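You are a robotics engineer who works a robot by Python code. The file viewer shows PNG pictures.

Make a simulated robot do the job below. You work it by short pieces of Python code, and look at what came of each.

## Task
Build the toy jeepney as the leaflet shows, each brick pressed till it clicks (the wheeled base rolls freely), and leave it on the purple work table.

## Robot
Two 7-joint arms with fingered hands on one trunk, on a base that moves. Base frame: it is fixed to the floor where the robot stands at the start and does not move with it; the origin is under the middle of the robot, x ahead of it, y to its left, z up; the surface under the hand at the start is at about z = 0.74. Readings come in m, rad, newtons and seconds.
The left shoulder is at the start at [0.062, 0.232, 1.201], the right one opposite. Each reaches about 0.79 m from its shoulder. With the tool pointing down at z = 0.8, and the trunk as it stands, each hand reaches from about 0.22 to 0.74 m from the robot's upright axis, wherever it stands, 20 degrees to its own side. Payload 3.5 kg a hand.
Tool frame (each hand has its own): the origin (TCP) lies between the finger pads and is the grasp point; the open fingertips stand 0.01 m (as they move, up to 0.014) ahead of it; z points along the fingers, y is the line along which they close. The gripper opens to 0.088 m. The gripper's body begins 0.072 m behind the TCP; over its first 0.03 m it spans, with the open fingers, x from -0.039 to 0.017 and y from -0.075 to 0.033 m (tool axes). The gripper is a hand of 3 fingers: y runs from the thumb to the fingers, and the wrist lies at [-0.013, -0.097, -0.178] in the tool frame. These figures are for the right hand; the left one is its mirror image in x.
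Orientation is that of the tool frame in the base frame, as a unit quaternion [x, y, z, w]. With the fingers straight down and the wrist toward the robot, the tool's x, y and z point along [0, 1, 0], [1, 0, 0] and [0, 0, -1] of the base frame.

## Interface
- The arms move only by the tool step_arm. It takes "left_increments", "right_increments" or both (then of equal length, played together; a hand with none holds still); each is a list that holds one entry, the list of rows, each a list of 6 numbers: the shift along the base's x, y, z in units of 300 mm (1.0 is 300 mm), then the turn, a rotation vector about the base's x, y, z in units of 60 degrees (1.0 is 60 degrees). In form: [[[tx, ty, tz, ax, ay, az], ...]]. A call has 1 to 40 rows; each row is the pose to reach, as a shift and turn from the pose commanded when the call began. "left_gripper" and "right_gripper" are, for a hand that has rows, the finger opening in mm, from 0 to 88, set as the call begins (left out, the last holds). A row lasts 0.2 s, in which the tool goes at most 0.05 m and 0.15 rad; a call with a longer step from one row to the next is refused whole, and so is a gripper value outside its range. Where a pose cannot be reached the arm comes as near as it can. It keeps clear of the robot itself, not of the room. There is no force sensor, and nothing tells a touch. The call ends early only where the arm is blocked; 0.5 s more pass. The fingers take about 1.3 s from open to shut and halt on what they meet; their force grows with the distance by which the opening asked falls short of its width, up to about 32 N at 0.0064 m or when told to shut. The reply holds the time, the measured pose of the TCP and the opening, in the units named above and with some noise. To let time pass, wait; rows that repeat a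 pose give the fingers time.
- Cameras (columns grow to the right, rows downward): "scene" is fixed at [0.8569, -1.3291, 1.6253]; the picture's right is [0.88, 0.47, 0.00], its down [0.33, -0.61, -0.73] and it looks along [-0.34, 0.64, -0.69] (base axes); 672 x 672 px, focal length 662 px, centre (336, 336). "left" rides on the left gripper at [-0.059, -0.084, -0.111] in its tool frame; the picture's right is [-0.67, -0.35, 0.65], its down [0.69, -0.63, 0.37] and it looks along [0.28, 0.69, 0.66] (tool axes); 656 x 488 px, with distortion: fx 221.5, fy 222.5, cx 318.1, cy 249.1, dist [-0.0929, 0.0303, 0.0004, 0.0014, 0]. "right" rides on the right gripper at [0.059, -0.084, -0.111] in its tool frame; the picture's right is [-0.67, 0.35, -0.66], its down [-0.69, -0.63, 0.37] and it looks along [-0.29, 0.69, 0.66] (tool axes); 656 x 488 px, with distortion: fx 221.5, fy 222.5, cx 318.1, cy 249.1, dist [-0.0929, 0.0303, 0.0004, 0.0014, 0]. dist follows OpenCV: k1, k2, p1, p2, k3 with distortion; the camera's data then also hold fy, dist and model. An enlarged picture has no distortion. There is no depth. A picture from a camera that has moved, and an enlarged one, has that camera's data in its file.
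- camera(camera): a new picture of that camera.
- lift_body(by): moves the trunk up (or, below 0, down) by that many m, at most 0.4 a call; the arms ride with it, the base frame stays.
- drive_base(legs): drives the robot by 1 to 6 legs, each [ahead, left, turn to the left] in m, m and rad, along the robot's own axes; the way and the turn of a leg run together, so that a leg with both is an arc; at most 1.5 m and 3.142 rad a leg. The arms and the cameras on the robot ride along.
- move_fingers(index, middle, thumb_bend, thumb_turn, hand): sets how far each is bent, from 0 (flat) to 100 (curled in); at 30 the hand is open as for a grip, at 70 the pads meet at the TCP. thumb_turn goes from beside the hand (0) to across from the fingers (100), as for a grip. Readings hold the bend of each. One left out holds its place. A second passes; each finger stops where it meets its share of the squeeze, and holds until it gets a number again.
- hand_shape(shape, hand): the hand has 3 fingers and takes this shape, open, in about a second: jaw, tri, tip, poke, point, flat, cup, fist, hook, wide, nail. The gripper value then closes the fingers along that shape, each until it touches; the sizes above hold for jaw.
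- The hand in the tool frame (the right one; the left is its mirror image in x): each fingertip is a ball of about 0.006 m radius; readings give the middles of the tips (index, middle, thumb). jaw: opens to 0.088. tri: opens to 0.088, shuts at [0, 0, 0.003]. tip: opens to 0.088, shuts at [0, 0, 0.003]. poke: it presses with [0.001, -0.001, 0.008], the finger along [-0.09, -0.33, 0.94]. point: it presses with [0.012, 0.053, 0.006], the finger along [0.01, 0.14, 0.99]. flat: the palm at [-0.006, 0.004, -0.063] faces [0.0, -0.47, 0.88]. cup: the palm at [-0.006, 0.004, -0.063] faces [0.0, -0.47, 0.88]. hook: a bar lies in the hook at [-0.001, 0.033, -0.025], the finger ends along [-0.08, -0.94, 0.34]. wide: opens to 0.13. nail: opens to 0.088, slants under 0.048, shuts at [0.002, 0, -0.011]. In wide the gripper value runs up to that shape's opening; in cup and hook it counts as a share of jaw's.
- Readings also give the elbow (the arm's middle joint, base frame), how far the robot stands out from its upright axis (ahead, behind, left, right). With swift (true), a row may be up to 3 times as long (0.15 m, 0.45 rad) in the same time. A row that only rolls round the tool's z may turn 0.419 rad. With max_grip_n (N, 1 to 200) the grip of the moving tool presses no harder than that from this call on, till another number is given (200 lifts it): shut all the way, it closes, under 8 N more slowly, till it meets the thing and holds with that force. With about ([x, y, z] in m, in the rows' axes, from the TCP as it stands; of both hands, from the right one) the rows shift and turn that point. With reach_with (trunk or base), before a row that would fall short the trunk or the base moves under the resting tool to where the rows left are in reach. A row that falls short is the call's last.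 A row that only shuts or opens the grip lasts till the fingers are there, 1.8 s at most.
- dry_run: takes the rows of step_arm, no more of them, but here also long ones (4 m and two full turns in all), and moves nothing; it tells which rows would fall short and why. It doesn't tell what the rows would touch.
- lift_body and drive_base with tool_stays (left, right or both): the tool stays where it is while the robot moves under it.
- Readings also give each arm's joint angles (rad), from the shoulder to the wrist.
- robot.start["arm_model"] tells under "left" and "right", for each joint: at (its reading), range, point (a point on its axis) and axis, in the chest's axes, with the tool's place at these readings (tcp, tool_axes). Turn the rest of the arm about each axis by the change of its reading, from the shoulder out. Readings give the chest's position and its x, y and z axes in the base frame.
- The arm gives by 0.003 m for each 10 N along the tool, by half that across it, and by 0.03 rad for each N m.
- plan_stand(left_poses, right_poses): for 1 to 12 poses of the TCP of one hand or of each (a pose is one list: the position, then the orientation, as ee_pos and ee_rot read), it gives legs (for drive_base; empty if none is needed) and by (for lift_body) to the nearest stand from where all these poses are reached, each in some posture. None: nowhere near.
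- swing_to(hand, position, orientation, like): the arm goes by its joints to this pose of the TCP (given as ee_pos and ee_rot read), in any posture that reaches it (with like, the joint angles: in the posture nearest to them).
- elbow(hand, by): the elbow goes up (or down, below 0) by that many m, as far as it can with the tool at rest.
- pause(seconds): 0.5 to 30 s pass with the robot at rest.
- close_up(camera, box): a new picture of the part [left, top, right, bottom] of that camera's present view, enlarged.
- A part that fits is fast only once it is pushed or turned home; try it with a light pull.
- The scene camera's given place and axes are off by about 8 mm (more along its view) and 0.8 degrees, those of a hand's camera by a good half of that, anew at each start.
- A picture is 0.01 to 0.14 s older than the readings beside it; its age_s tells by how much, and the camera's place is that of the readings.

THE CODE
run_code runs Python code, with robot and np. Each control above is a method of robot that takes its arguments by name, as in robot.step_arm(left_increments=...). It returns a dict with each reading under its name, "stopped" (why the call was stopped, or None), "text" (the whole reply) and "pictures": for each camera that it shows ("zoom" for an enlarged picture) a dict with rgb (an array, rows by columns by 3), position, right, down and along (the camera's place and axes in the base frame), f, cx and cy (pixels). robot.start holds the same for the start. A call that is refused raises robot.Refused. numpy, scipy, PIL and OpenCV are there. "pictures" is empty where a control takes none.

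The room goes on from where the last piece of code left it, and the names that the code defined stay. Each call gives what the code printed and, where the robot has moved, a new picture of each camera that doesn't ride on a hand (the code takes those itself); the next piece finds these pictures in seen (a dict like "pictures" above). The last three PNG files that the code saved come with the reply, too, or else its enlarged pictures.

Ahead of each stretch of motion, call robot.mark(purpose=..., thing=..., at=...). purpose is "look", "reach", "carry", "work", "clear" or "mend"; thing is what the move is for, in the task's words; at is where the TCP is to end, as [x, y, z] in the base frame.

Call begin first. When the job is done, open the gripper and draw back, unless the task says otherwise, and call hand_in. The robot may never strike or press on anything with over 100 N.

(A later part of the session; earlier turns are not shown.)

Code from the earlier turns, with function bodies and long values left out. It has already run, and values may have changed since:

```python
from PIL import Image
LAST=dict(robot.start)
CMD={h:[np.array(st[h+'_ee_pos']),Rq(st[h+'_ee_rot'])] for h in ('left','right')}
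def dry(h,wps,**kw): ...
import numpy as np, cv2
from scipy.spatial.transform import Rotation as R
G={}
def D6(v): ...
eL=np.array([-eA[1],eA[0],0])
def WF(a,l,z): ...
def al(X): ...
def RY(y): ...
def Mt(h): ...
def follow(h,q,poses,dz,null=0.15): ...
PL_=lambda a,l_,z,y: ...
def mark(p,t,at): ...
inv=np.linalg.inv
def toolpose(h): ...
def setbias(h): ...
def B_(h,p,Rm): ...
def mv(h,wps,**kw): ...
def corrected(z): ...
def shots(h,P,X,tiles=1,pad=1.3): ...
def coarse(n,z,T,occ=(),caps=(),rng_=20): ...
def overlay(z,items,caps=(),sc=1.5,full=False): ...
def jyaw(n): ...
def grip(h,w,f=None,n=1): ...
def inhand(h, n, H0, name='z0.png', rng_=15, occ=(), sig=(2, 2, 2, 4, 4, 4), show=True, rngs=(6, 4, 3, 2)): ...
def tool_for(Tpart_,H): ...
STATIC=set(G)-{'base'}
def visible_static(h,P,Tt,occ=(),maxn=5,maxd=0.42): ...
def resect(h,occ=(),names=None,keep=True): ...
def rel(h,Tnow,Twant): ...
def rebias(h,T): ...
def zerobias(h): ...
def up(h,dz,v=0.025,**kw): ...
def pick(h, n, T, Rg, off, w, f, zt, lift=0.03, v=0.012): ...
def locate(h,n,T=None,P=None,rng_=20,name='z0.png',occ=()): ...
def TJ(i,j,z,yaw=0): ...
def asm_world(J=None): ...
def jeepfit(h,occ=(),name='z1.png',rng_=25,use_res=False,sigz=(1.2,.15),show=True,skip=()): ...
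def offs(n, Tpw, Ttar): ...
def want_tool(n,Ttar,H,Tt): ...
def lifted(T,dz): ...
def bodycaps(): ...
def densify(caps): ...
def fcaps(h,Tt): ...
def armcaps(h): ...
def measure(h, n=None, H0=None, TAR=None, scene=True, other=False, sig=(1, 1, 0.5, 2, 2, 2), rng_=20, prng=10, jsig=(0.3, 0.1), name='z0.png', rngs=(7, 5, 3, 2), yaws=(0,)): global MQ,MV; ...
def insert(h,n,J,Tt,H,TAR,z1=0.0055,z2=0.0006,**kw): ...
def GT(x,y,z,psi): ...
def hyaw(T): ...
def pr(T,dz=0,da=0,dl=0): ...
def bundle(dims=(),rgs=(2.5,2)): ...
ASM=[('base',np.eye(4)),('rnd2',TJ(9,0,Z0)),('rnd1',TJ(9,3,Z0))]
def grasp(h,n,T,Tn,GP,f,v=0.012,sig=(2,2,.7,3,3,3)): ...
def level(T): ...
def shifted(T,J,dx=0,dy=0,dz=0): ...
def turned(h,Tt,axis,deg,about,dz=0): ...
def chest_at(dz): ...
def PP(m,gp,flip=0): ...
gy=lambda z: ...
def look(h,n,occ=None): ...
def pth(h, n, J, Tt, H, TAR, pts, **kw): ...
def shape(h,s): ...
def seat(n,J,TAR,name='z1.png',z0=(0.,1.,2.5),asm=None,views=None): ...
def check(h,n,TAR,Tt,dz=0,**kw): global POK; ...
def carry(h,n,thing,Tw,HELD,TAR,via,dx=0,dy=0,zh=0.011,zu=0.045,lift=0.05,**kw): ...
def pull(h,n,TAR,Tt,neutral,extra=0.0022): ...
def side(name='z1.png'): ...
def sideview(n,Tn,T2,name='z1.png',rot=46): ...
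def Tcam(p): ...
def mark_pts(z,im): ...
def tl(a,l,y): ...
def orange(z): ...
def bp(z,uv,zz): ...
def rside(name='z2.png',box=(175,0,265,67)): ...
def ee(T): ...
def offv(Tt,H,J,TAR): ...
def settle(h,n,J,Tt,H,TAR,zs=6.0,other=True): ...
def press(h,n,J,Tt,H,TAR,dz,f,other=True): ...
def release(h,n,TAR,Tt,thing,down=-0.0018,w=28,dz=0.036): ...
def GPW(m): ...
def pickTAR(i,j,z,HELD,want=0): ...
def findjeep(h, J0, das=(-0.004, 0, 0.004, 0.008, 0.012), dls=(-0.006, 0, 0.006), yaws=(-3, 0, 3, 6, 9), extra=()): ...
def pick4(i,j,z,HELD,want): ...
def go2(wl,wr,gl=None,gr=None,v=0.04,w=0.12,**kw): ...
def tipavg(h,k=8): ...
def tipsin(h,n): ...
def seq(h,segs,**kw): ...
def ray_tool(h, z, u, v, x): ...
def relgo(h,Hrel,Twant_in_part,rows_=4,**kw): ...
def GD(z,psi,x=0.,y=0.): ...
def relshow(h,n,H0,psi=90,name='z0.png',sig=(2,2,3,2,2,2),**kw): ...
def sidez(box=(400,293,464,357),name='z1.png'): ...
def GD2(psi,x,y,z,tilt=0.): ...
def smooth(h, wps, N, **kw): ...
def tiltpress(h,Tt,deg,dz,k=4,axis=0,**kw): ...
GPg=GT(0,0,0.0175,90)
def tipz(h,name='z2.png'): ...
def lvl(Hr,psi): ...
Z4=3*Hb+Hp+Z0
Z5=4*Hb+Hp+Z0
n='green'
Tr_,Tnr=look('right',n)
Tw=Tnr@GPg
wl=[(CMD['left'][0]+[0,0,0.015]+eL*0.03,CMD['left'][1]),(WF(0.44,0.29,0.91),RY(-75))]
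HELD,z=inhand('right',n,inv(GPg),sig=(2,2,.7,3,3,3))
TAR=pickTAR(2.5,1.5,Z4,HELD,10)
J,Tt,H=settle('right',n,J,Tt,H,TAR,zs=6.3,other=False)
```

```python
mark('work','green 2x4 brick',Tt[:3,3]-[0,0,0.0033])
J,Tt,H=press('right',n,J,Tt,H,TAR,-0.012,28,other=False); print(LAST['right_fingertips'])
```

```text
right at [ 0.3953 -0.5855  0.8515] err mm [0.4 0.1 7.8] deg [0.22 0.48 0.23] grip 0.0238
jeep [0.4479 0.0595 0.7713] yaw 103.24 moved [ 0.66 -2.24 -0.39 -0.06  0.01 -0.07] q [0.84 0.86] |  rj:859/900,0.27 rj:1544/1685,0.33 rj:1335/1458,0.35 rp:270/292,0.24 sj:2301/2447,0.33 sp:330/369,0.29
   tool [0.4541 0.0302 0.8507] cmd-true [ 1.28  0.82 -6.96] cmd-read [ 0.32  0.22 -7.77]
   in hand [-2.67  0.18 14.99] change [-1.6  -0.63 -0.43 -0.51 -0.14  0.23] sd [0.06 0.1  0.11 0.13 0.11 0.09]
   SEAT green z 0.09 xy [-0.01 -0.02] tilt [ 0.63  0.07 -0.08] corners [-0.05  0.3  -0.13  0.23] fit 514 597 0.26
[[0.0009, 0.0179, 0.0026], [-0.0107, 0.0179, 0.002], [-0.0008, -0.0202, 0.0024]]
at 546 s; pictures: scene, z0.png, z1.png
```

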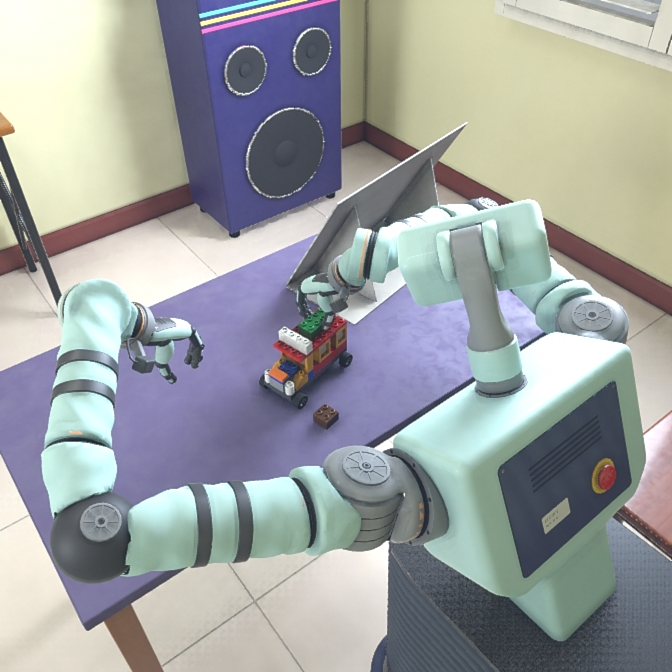

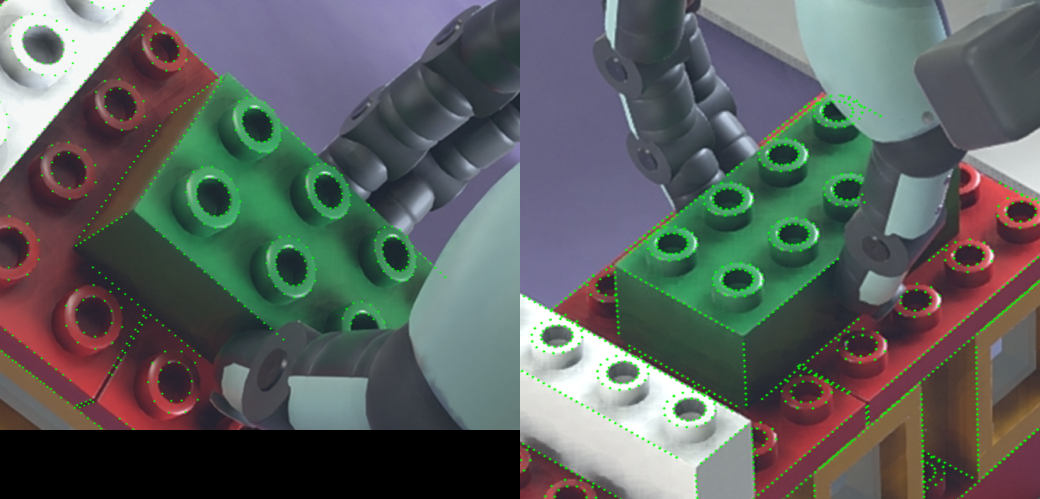

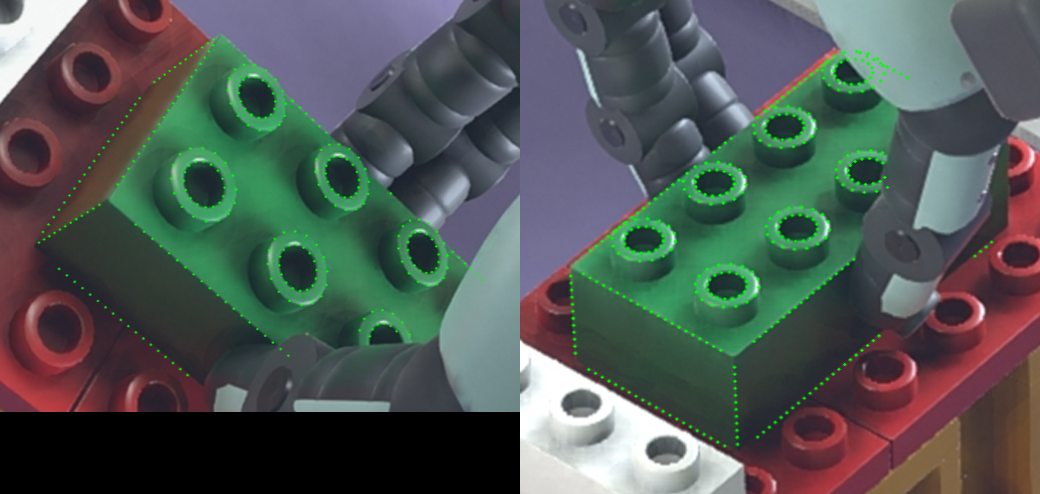

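```python
Rtest=R.from_rotvec(Tt[:3,0]*np.radians(1)).as_matrix(); s=np.sign((Rtest@Tt[:3,1])[2]-Tt[2,1])
tiltpress('right',Tt,-s*1.0,-0.0028,k=3)
J,Tt,H=check('right',n,TAR,Tt,dz=0.0,other=False,jsig=(1.5,2))
```

```text
index rise mm -0.44
grip 0.0237 [[0.0009, 0.0179, 0.0026], [-0.0107, 0.0179, 0.002], [-0.0008, -0.0202, 0.0024]] q [ 1.99  0.73 -1.    2.01  1.81 -2.09  2.11] t 546.7
jeep [0.4481 0.059  0.7712] yaw 103.26 moved [ 0.21 -0.46 -0.49 -0.03  0.02  0.02] q [0.85 0.85] |  rj:831/857,0.26 rj:1512/1647,0.32 rj:1331/1439,0.33 rp:267/291,0.27 sj:2304/2453,0.33 sp:332/370,0.31
   tool [0.4544 0.0298 0.8501] cmd-true [ 0.97  1.3  -9.15] cmd-read [-0.34  0.48 -9.97]
   in hand [-2.62  0.32 14.58] change [-0.06  0.09  0.14 -0.1  -0.15  0.12] sd [0.06 0.1  0.11 0.13 0.11 0.09]
   SEAT green z -0.03 xy [-0.01 -0.02] tilt [ 0.3   0.04 -0.1 ] corners [-0.09  0.08 -0.13  0.03] fit 524 594 0.31
at 547 s; pictures: scene, z0.png, z1.png
```

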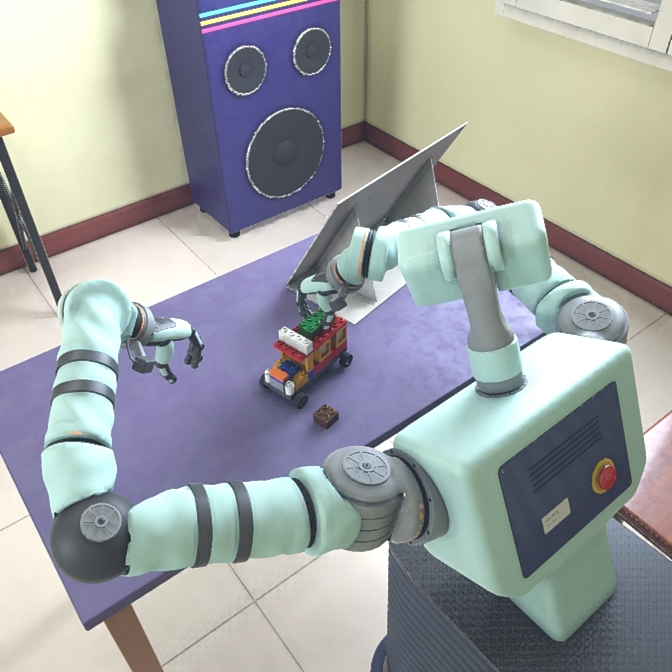

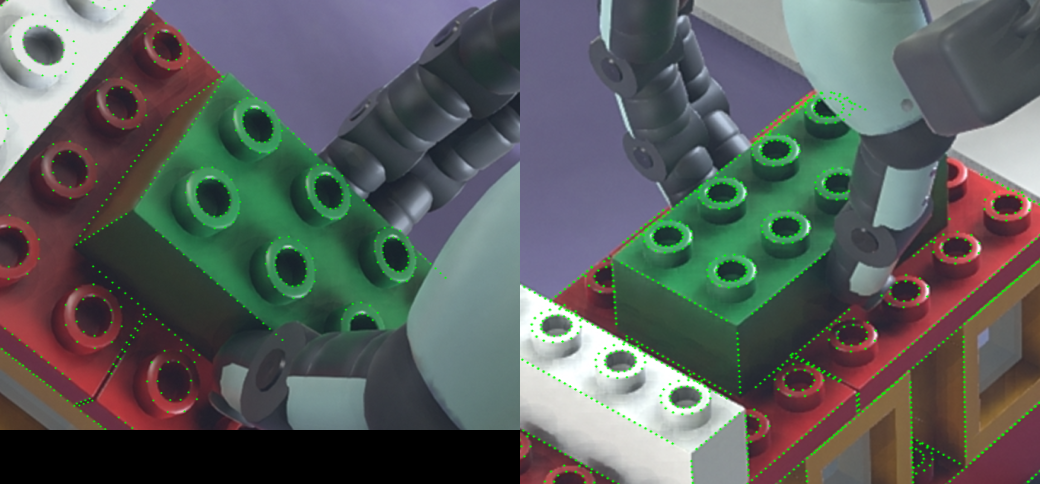

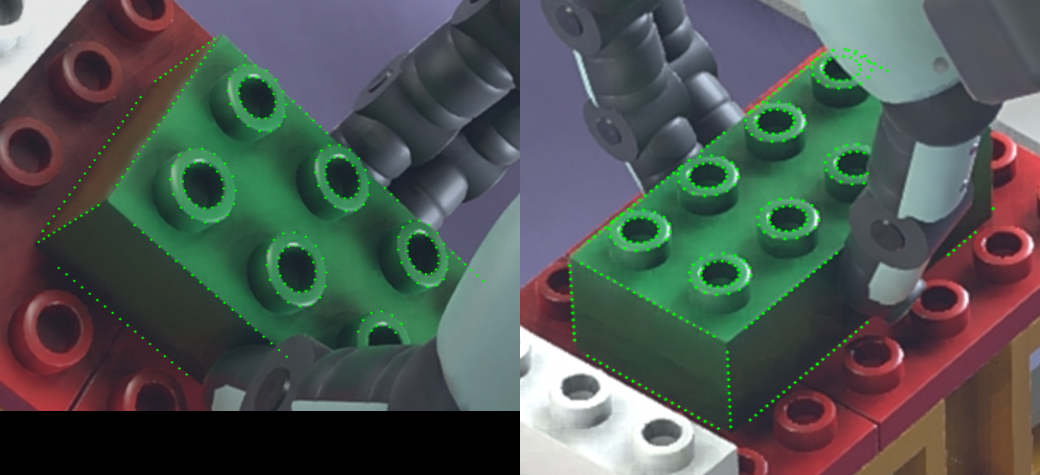

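```python
J,Tt,H=pull('right',n,TAR,Tt,0.0012,extra=0.0042); print(LAST['right_fingertips'])
```

```text
right at [ 0.3973 -0.584   0.8548] err mm [ 2.4  1.6 -0.7] deg [0.26 0.02 0.35] grip 0.0231
jeep [0.4477 0.058  0.7722] yaw 102.37 moved [-0.37 -1.05  0.52 -0.67  0.47 -0.89] q [0.85 0.88] |  rj:847/877,0.25 rj:1548/1666,0.33 rj:1332/1449,0.34 rp:273/291,0.28 sj:2311/2456,0.32 sp:326/372,0.32
   tool [0.4543 0.0294 0.8534] cmd-true [1.06 1.68 2.11] cmd-read [1.57 2.38 0.68]
   in hand [-2.71  0.3  16.59] change [-0.3  -0.23 -2.2   0.28 -0.52  1.03] sd [0.06 0.09 0.11 0.13 0.11 0.09]
   SEAT green z 0.03 xy [-0.01 -0.  ] tilt [ 0.33  0.05 -0.1 ] corners [-0.03  0.15 -0.09  0.09] fit 527 608 0.3
[[0.0009, 0.0179, 0.0026], [-0.0101, 0.0177, 0.0028], [-0.0008, -0.0202, 0.0024]]
at 548 s; pictures: scene, z0.png, z1.png
```

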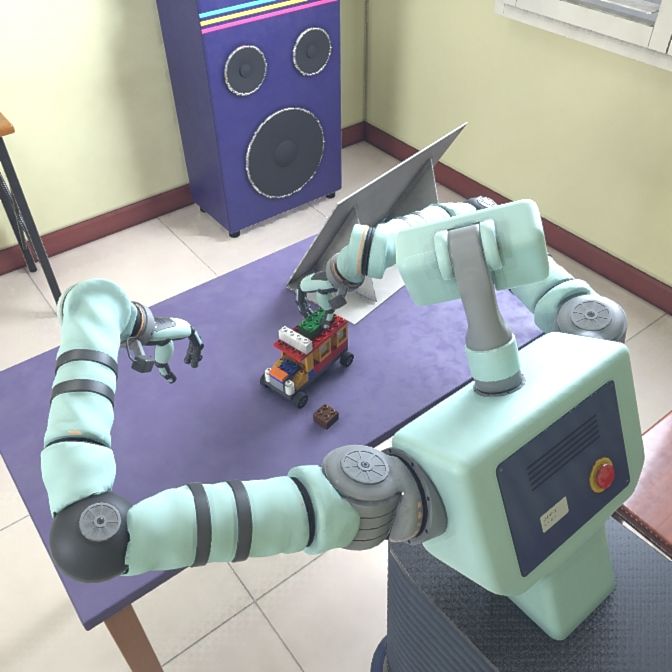

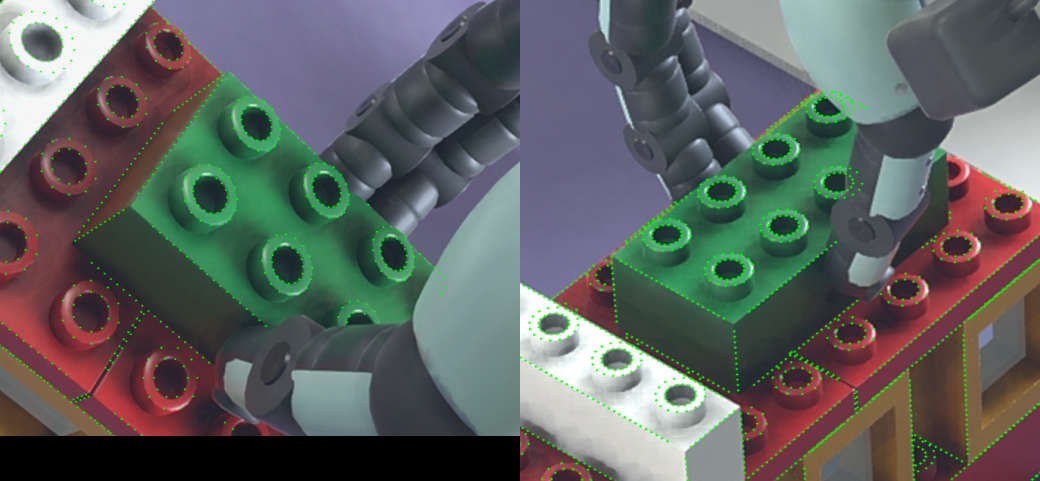

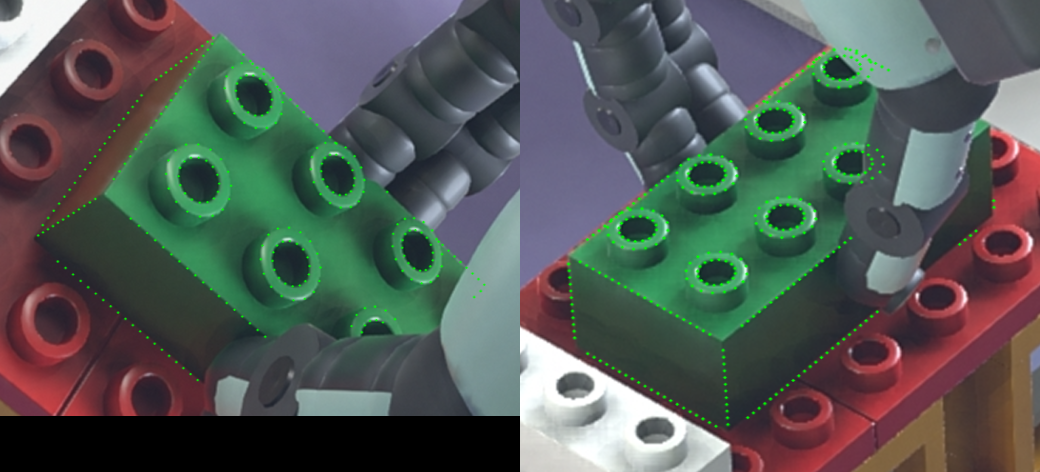

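```python
ASM.append((n,TAR)); mark('clear','green 2x4 brick',Tt[:3,3]+[0,0,0.03])
up('right',-0.0018,v=0.0009,ease=False,grip=0,max_grip_n=6)
grip('right',42)
p0,R0c=CMD['right']
seq('right',[((p0+[0,0,0.006],R0c),1),((p0+[0,0,0.030],R0c),2)])
r=measure('right',None,None,None,yaws=(-4,0,4))
```

```text
right at [ 0.3961 -0.5846  0.854 ] err mm [1.2 1.  0.3] deg [0.26 0.02 0.35] grip 0.0267
grip 0.0397 tips [[0.0036, 0.0261, 0.0033], [-0.0091, 0.0274, 0.0032], [-0.0002, -0.0279, 0.0032]] bend [51.0, 51.0, 51.0, 100.0] t 550.3
grip 0.0402 [[0.0043, 0.0273, 0.0042], [-0.0091, 0.0274, 0.0032], [-0.0002, -0.0279, 0.0032]] q [ 2.08  0.74 -1.    1.97  1.91 -2.1   2.11] t 551.3
jeep [0.4461 0.0611 0.7716] yaw 103.38 moved [-1.6   3.1  -0.11  0.    0.    1.01] q [0.86 1.  ] |  rj:1222/1275,0.26 rj:1870/2029,0.32 rj:1588/1746,0.32 sj:2734/2906,0.32
   tool [0.4537 0.0305 0.882 ] cmd-true [1.65 0.55 1.64] cmd-read [0.67 0.15 1.38]
at 551 s; pictures: scene, z0.png
```

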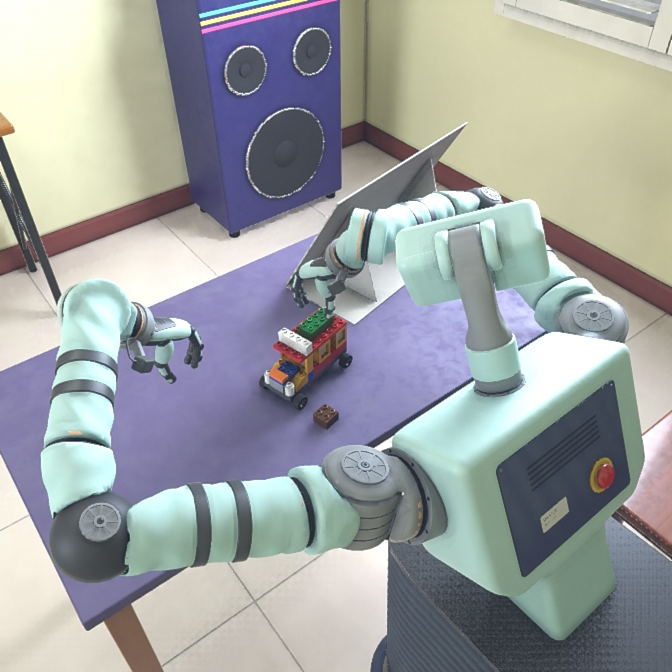

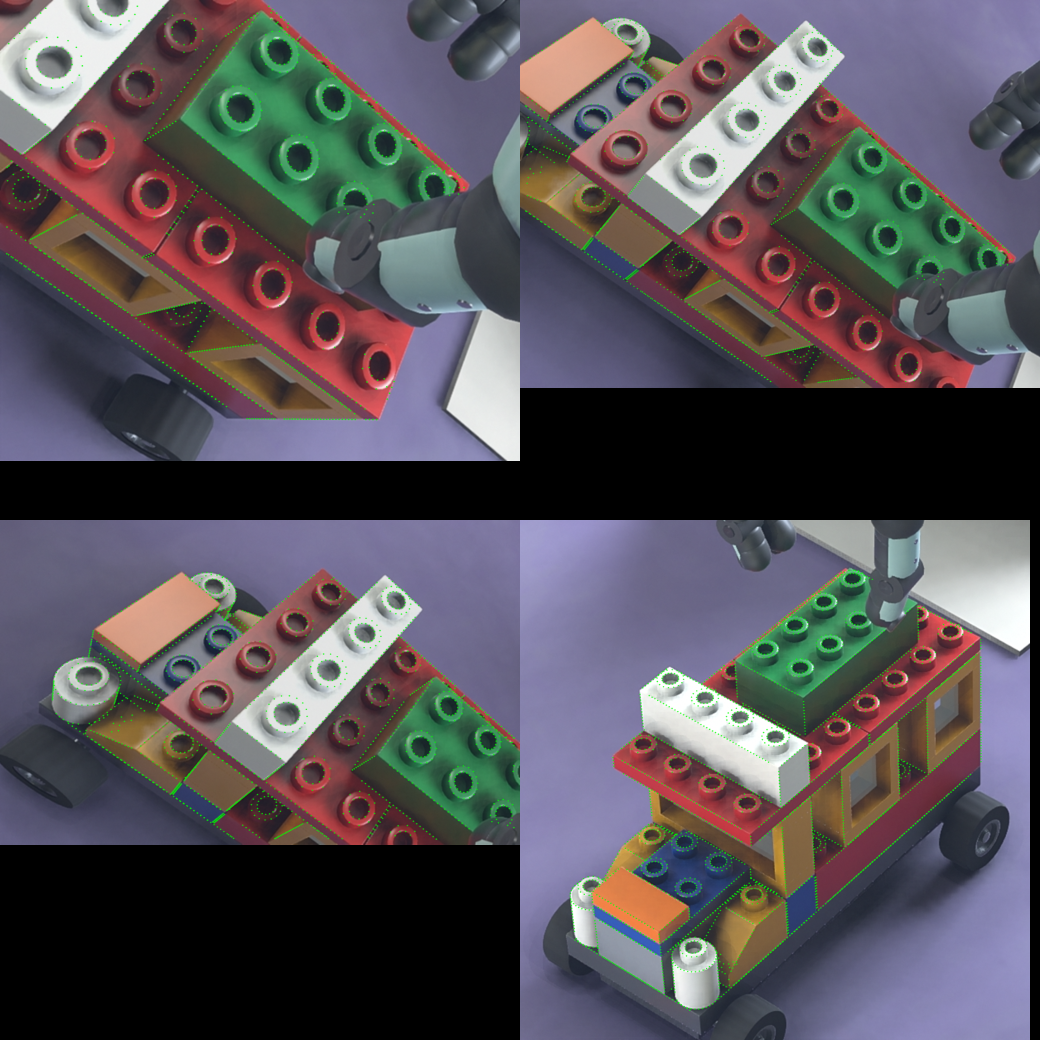

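```python
n='brown'; GPb=GT(0,0,0.0175,0); Twb=G['brown']@GPb; print('pick yaw',hyaw(Twb))
TB=pick4(2.5,1.5,Z5,inv(GPb),-77); Tpb=G['base']@TB@GPb; print(al(Tpb[:3,3]),hyaw(Tpb))
wl=[B_('left',WF(0.345,0.15,0.86),RY(-78)),B_('left',*pr(Twb,0.05,-0.003,0.004)),B_('left',*pr(Twb,0.024))]
wr=[(WF(0.42,-0.05,0.90),RY(12)),(WF(0.385,-0.27,0.90),RY(15))]
tr_=dry('right',wr); print(tr_)
tl_=dry('left',wl+[pr(Twb),pr(Twb,0.12)]); print(tl_)
```

```text
pick yaw -78.71967719845037
[0.45353931 0.02996586 0.8725    ] -76.62025624400478
every row is in reach
every row is in reach
at 551 s; pictures: scene
```

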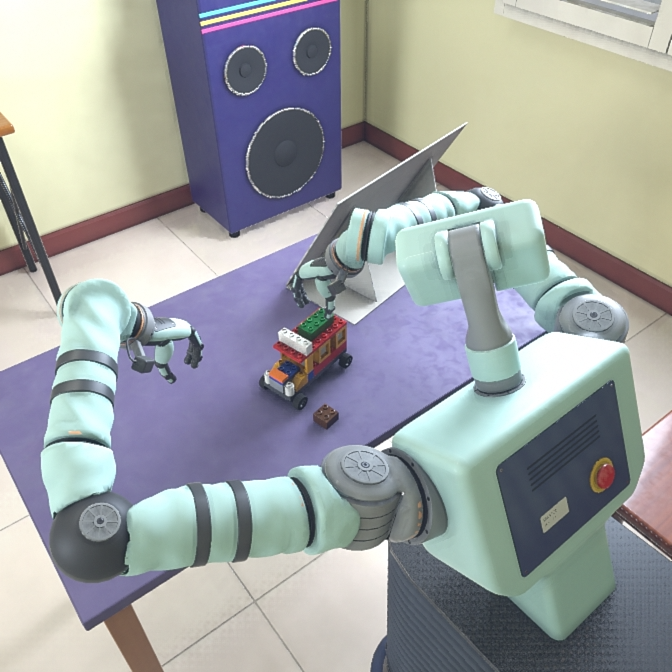

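```python
mark('reach','brown 2x2 brick',Twb[:3,3])
res=go2(wl,wr,46,None,v=0.03,max_grip_n=30.)
Tl_,Tnl=look('left','brown')
Image.fromarray(toolpose('left')[1]['rgb']).save('z1.png')
```

```text
left [0.3399 0.098  0.7798] err [-1.2 -0.5 -2.2] [-0.13 -0.1   0.14] grip 0.0447 [[-0.0047, 0.028, 0.0031], [0.0102, 0.0288, 0.0025], [0.0002, -0.0284, 0.0024]] q [ 2.   1.5 -1.3  2.5  1.9 -0.9  0.3]
right [ 0.3832 -0.271   0.8978] err [ 2.   0.2 -2.2] [-0.01 -0.16 -0.04] grip 0.0402 [[0.0043, 0.0273, 0.0042], [-0.0091, 0.0274, 0.0032], [-0.0002, -0.0279, 0.0032]] q [ 1.4  2.2 -0.5  2.4  2.2 -1.2  1. ]
brown at [0.3395 0.0968 0.74  ] yaw -78.8 moved mm [ 0.5 -0.3] -0.08 fit [242.     0.29   0.93]
brown at [0.3395 0.0968 0.74  ] yaw -78.79 moved mm [ 0.5 -0.3] -0.07 fit [241.     0.29   0.93]
at 555 s; pictures: scene, z0.png, z1.png
```

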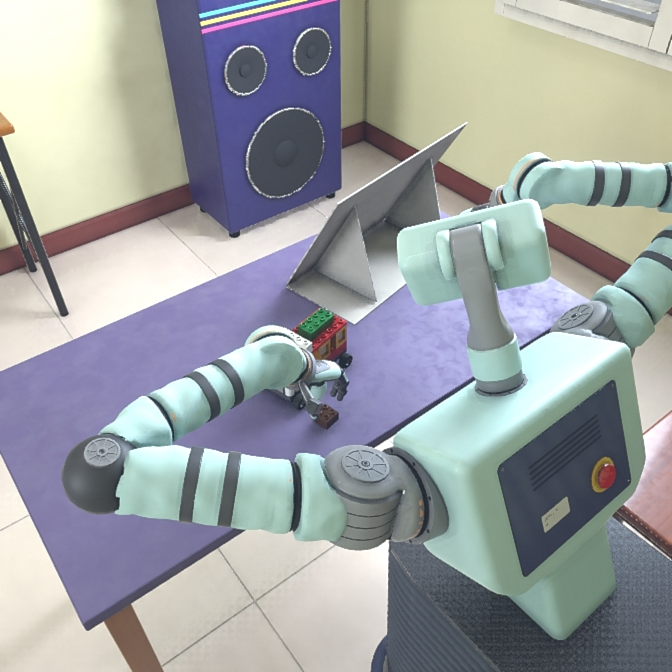

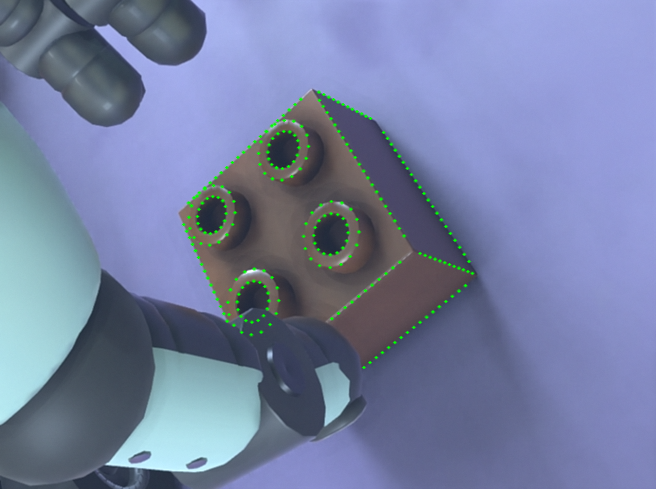

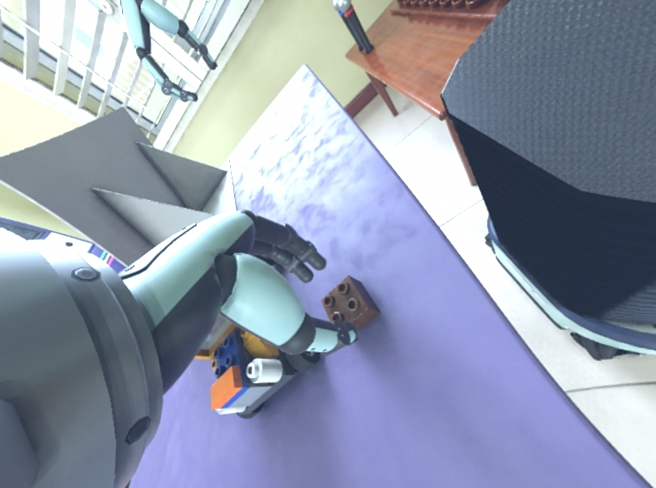

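```python
Tw,HELD=grasp('left',n,Tl_,Tnl,GPb,12)
```

```text
left at [ 0.4734 -0.6911  0.7571] err mm [-0.7  0.6 -2.2] deg [-0.19 -0.17  0.25] grip 0.0447
grip 0.0274 tips [[-0.0065, 0.0178, 0.0032], [0.0093, 0.0196, 0.0031], [0.0003, -0.0211, 0.0017]] bend [59.0, 58.0, 57.0, 100.0] t 557.2
brown in hand: change mm/deg [-0.42  0.35  0.46  0.39  0.04  0.87] sd [0.05 0.08 0.1  0.12 0.08 0.08] fit 213 0.24 0.94
at 557 s; pictures: scene, z0.png
```

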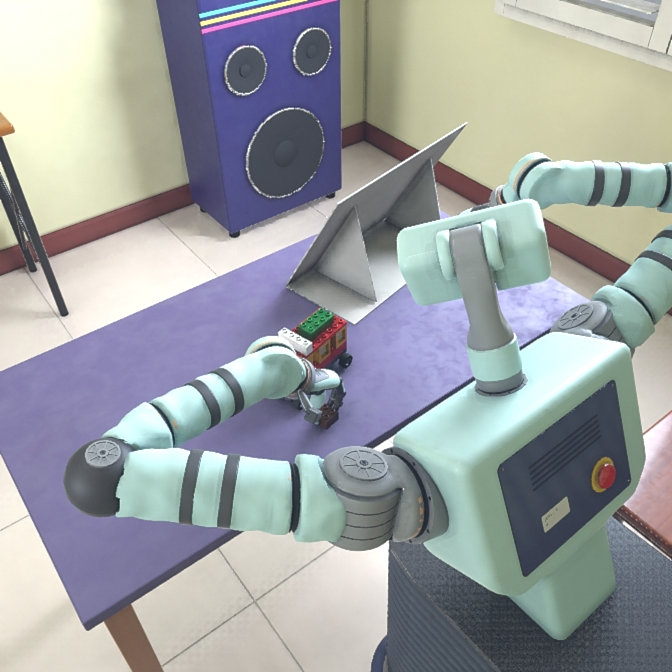

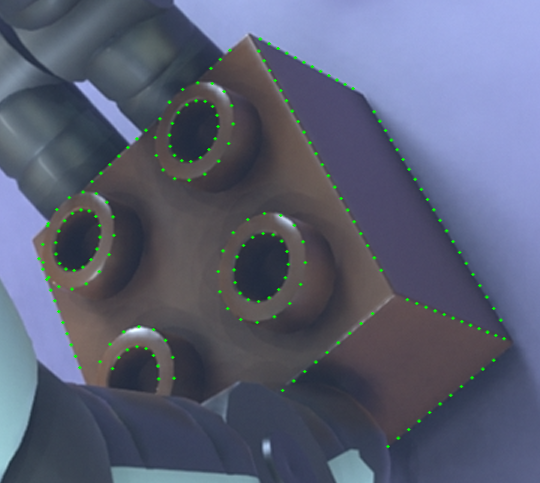

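```python
TAR=pick4(2.5,1.5,Z5,HELD,-77)
J,Tt,H=carry('left',n,'brown 2x2 brick',Tw,HELD,TAR,[(WF(0.375,0.06,0.902),RY(-78))],zh=0.012,zu=0.026,lift=0.11,other=False)
```

```text
place yaw -75.8
left at [ 0.3957 -0.5867  0.8842] err mm [-0.8 -1.1 -1.3] deg [-0.39 -0.12 -0.3 ] grip 0.0259
   true [0.4538 0.0326 0.8853] miss mm [-0.1  2.1  0.3] [-0.26 -0.03 -0.14] elbow [0.33 0.39 1.03] q [ 2.2  1.2 -1.3  1.9  2.3 -1.2  0.3]
jeep [0.4461 0.0612 0.7717] yaw 103.43 moved [-0.03  0.08 -0.03  0.04  0.01  0.05] q [0.83 0.92] |  lj:1000/1021,0.22 lj:1414/1550,0.24 lj:1711/1887,0.28 lp:213/219,0.30 sj:2610/2764,0.35 sp:212/225,0.26
   tool [0.4539 0.0324 0.884 ] cmd-true [-0.09 -1.94  1.46] cmd-read [-0.35 -1.32  1.26]
   in hand [ 0.76  0.79 17.93] change [ 0.83  0.49 -0.02 -0.06  2.01 -0.03] sd [0.05 0.08 0.1  0.11 0.08 0.08]
   >> brown off mm [-1.42  1.61 11.12] deg [ 1.79  0.11 -0.21]
at 560 s; pictures: scene, z1.png
```

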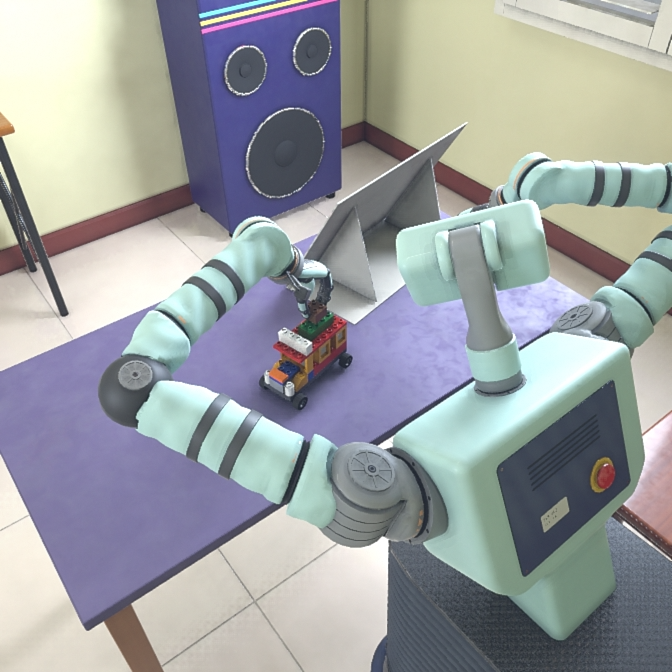

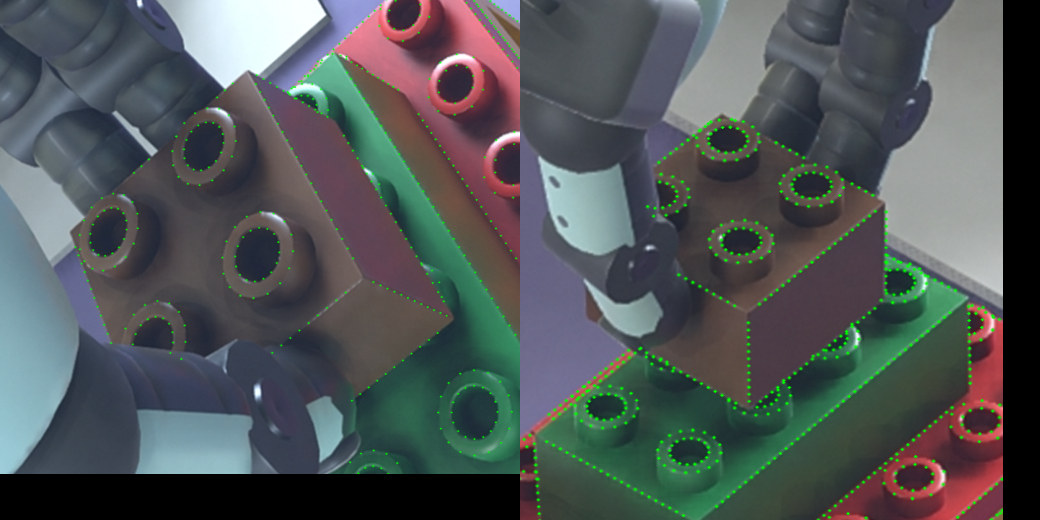

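```python
J,Tt,H=settle('left',n,J,Tt,H,TAR,zs=6.2,other=False)
```

```text
grip 0.0267 q [ 2.18  1.14 -1.27  1.89  2.3  -1.2   0.27]
jeep [0.4461 0.0611 0.7717] yaw 103.42 moved [-0.03 -0.08 -0.04  0.04  0.03 -0.01] q [0.84 0.89] |  lj:959/978,0.24 lj:1337/1458,0.27 lj:1792/1940,0.30 lp:208/213,0.27 sj:2574/2718,0.36 sp:223/229,0.36
   tool [0.4543 0.0302 0.879 ] cmd-true [-1.13 -1.34  1.56] cmd-read [-0.77 -1.06  1.25]
   in hand [ 0.16  0.68 17.74] change [-0.59 -0.03 -0.19  0.35 -0.02 -1.67] sd [0.05 0.08 0.1  0.11 0.08 0.08]
   >> brown off mm [0.72 0.4  6.33] deg [0.28 0.25 1.96]
grip 0.0267 q [ 2.16  1.14 -1.26  1.88  2.33 -1.21  0.22]
jeep [0.4461 0.0612 0.7716] yaw 103.42 moved [ 0.03  0.11 -0.11  0.01  0.03 -0.  ] q [0.81 0.86] |  lj:885/908,0.23 lj:1308/1450,0.28 lj:1742/1974,0.31 lp:209/216,0.26 sj:2576/2712,0.36 sp:224/230,0.27
   tool [0.4535 0.0308 0.8754] cmd-true [-0.86 -1.22  0.66] cmd-read [-0.03 -0.39 -0.78]
   in hand [ 0.63  0.75 17.43] change [ 0.29  0.12 -0.3   0.33  1.1   0.32] sd [0.05 0.08 0.1  0.11 0.08 0.08]
   >> brown off mm [0.27 0.08 3.05] deg [ 0.94  0.28 -0.21]
at 562 s; pictures: scene, z0.png, z1.png
```

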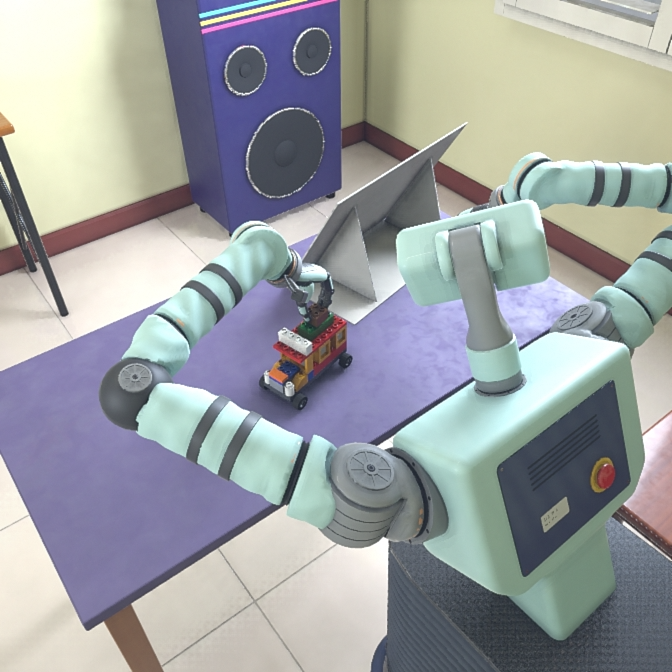

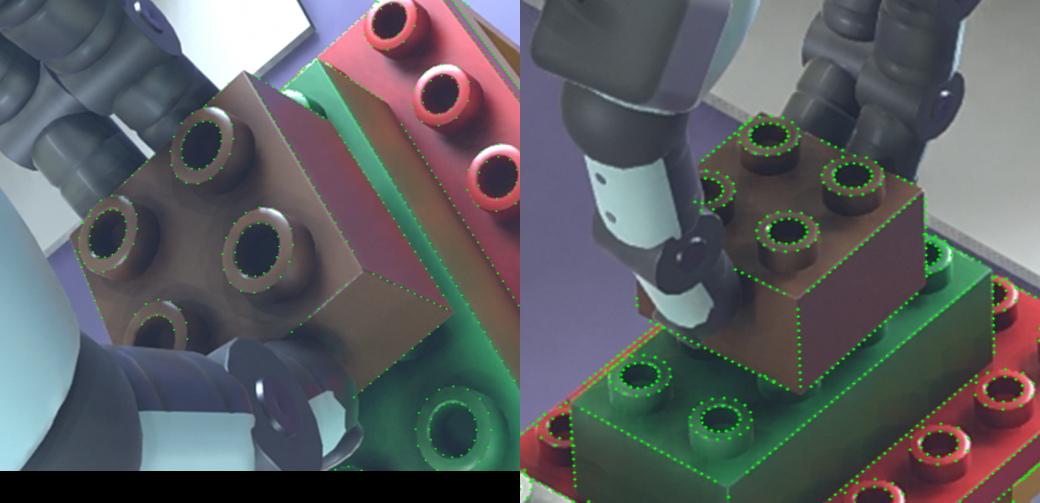

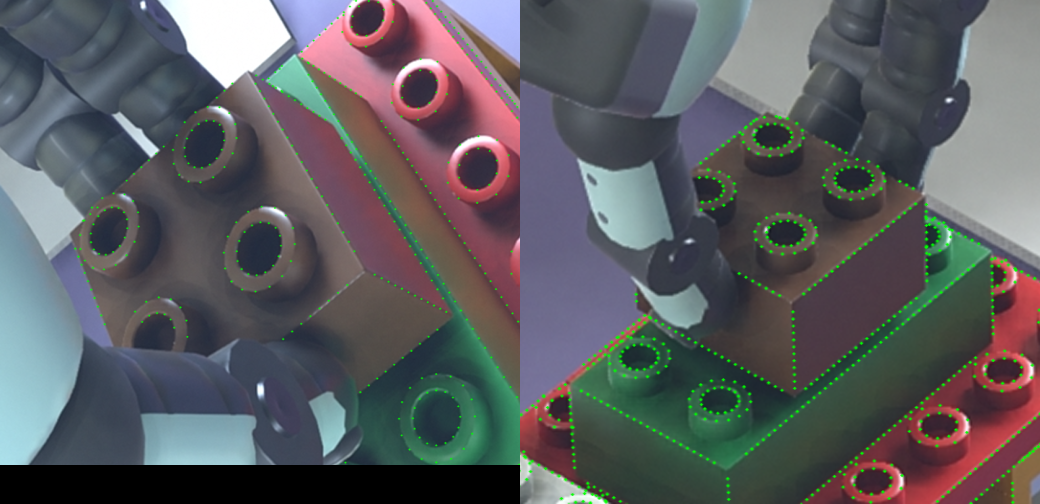

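```python
mark('work','brown 2x2 brick',Tt[:3,3]-[0,0,0.003])
J,Tt,H=press('left',n,J,Tt,H,TAR,-0.0115,25,other=False); print(LAST['left_fingertips'])
```

```text
left at [ 0.3979 -0.5854  0.872 ] err mm [ 0.1 -0.1  7.5] deg [ 0.27 -0.03  0.28] grip 0.0239
jeep [0.4464 0.06   0.7714] yaw 103.44 moved [ 0.31 -1.25 -0.28  0.06  0.07  0.02] q [0.81 0.85] |  lj:874/897,0.22 lj:1316/1431,0.26 lj:1731/1978,0.32 lp:201/212,0.29 sj:2548/2704,0.37 sp:201/227,0.31
   tool [0.4532 0.0296 0.8705] cmd-true [-0.35  0.05 -6.02] cmd-read [ 0.17 -0.06 -7.49]
   in hand [ 1.48  1.05 16.3 ] change [-0.69  1.56  0.9   0.17  0.47  0.17] sd [0.05 0.1  0.11 0.13 0.08 0.08]
   SEAT brown z -0.17 xy [0.03 0.06] tilt [ 0.36  0.21 -0.02] corners [-0.21 -0.01 -0.33 -0.13] fit 342 406 0.36
[[-0.0036, 0.0182, 0.0032], [0.01, 0.0187, 0.0034], [0.0012, -0.0194, 0.0016]]
at 564 s; pictures: scene, z0.png, z1.png
```

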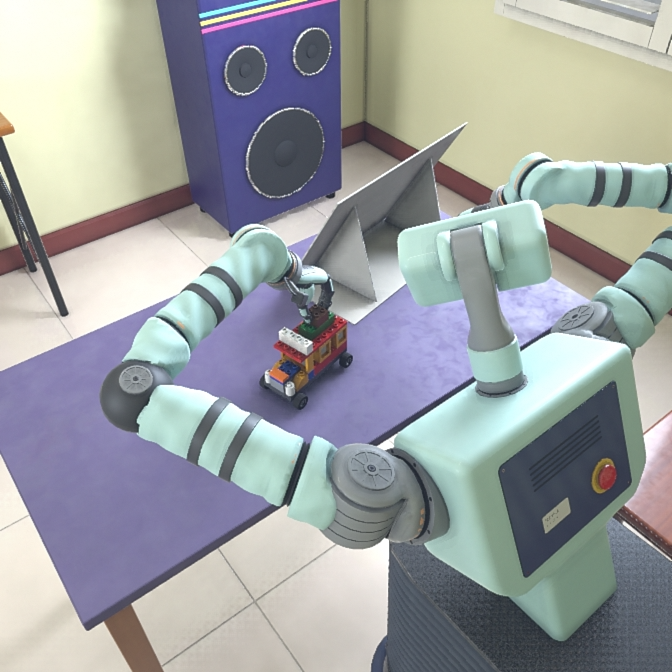

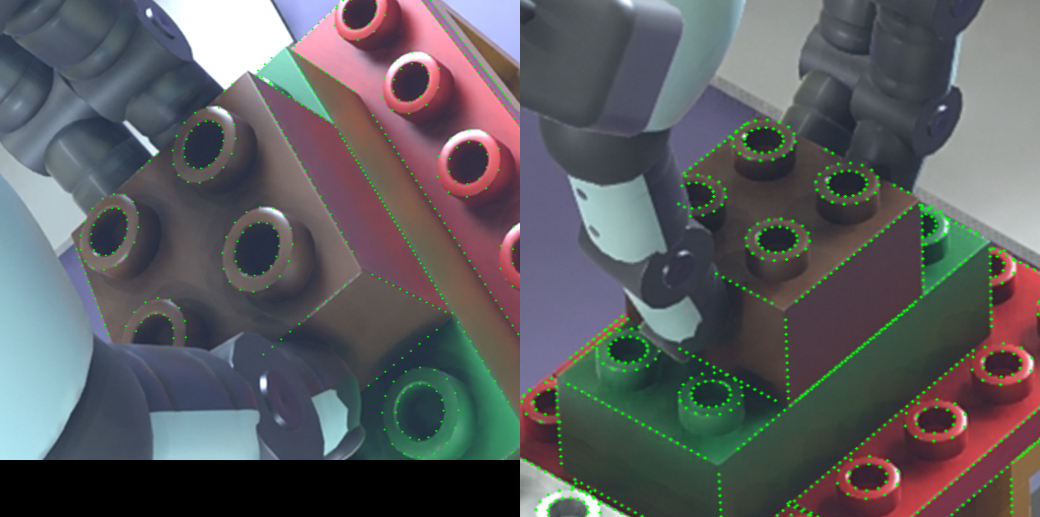

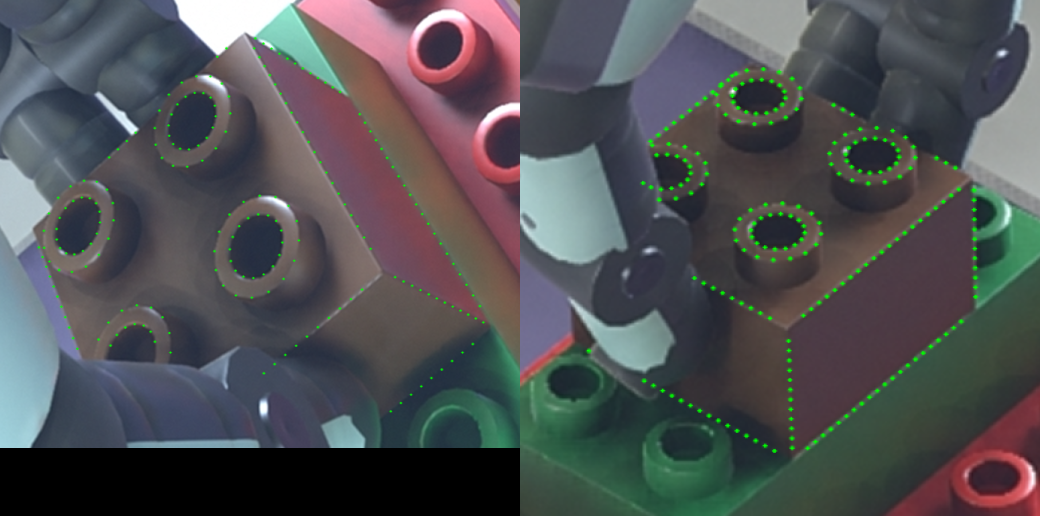

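```python
J,Tt,H=pull('left',n,TAR,Tt,0.0014,extra=0.004)
```

```text
left at [ 0.3977 -0.586   0.8753] err mm [-0.1 -0.7 -0.6] deg [-0.08 -0.11  0.27] grip 0.0229
jeep [0.4479 0.0602 0.7727] yaw 103.2 moved [ 1.45  0.27  0.98 -0.68 -0.39 -0.24] q [0.81 0.87] |  lj:857/877,0.21 lj:1244/1379,0.24 lj:1689/1908,0.30 lp:200/206,0.30 sj:2564/2737,0.37 sp:212/226,0.32
   tool [0.4538 0.0311 0.8739] cmd-true [-0.93 -1.43  2.01] cmd-read [ 0.22 -0.69  0.64]
   in hand [ 1.71  1.37 18.04] change [-0.18 -0.37 -1.61 -0.68  0.66  0.42] sd [0.05 0.09 0.11 0.13 0.08 0.08]
   SEAT brown z -0.16 xy [0.05 0.07] tilt [ 0.34  0.29 -0.  ] corners [-0.17  0.02 -0.33 -0.14] fit 339 410 0.4
at 565 s; pictures: scene, z0.png, z1.png
```

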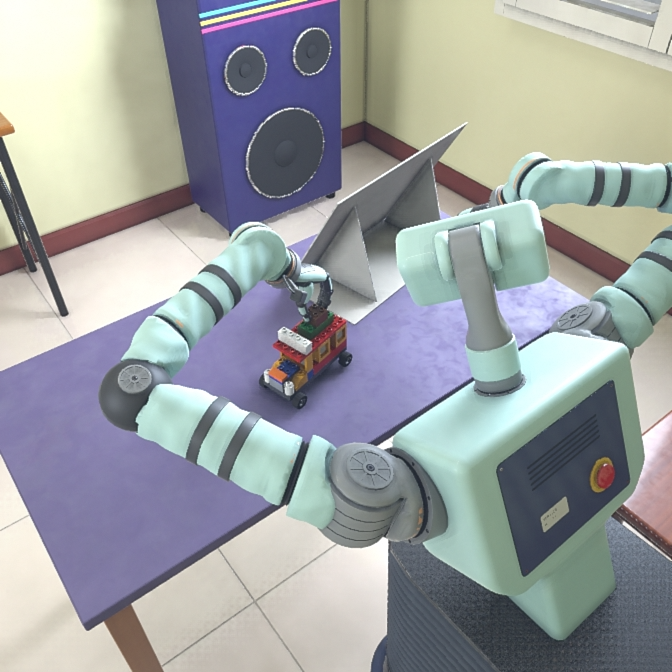

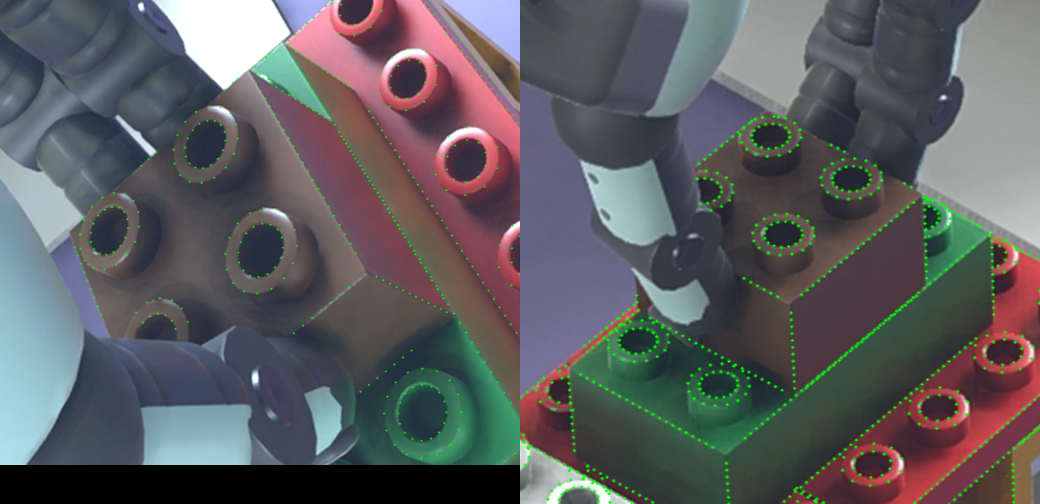

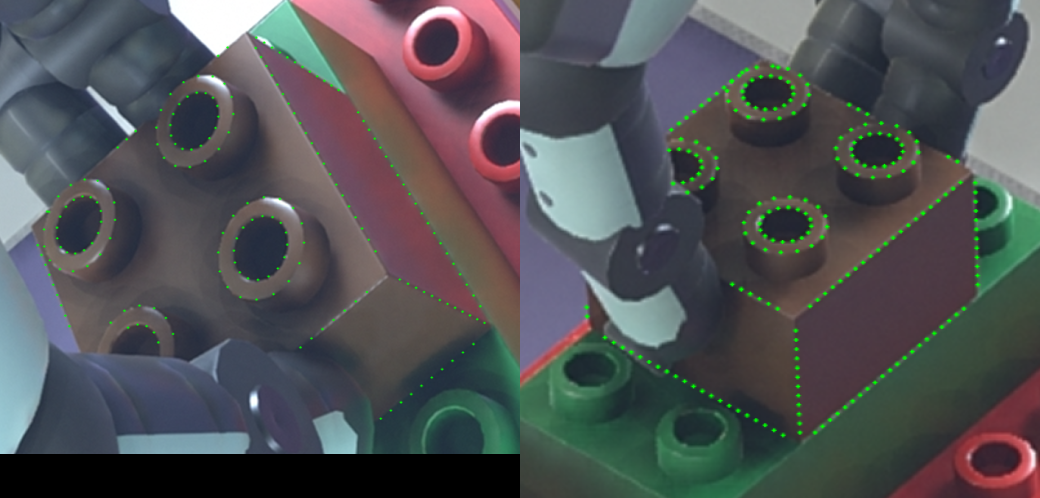

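```python
ASM.append((n,TAR)); mark('clear','brown 2x2 brick',Tt[:3,3]+[0,0,0.03])
up('left',-0.0022,v=0.0011,ease=False,grip=0,max_grip_n=6)
grip('left',43)
p0,R0c=CMD['left']
seq('left',[((p0+[0,0,0.006],R0c),1),((p0+[0,0,0.032],R0c),2)])
r=measure('left',None,None,None,yaws=(-4,0,4))
```

```text
left at [ 0.3966 -0.5851  0.8728] err mm [-1.2  0.2 -0.9] deg [-0.08 -0.11  0.27] grip 0.0257
grip 0.0411 tips [[-0.0054, 0.0283, 0.004], [0.009, 0.0269, 0.0038], [-0.0001, -0.0275, 0.003]] bend [50.0, 51.0, 52.0, 100.0] t 567.2
grip 0.0411 [[-0.0054, 0.0283, 0.004], [0.009, 0.0269, 0.0038], [-0.0001, -0.0275, 0.003]] q [ 2.21  1.14 -1.26  1.83  2.4  -1.25  0.22] t 568.3
jeep [0.4462 0.0609 0.7716] yaw 100.09 moved [-1.67  0.66 -0.1   0.02 -0.02 -3.12] q [0.81 1.  ] |  lj:1178/1216,0.27 lj:1571/1751,0.29 lj:1973/2241,0.30 sj:2866/3036,0.31
   tool [0.453  0.0292 0.9029] cmd-true [-0.09  0.45  2.86] cmd-read [1.15 0.69 2.34]
at 568 s; pictures: scene, z0.png
```

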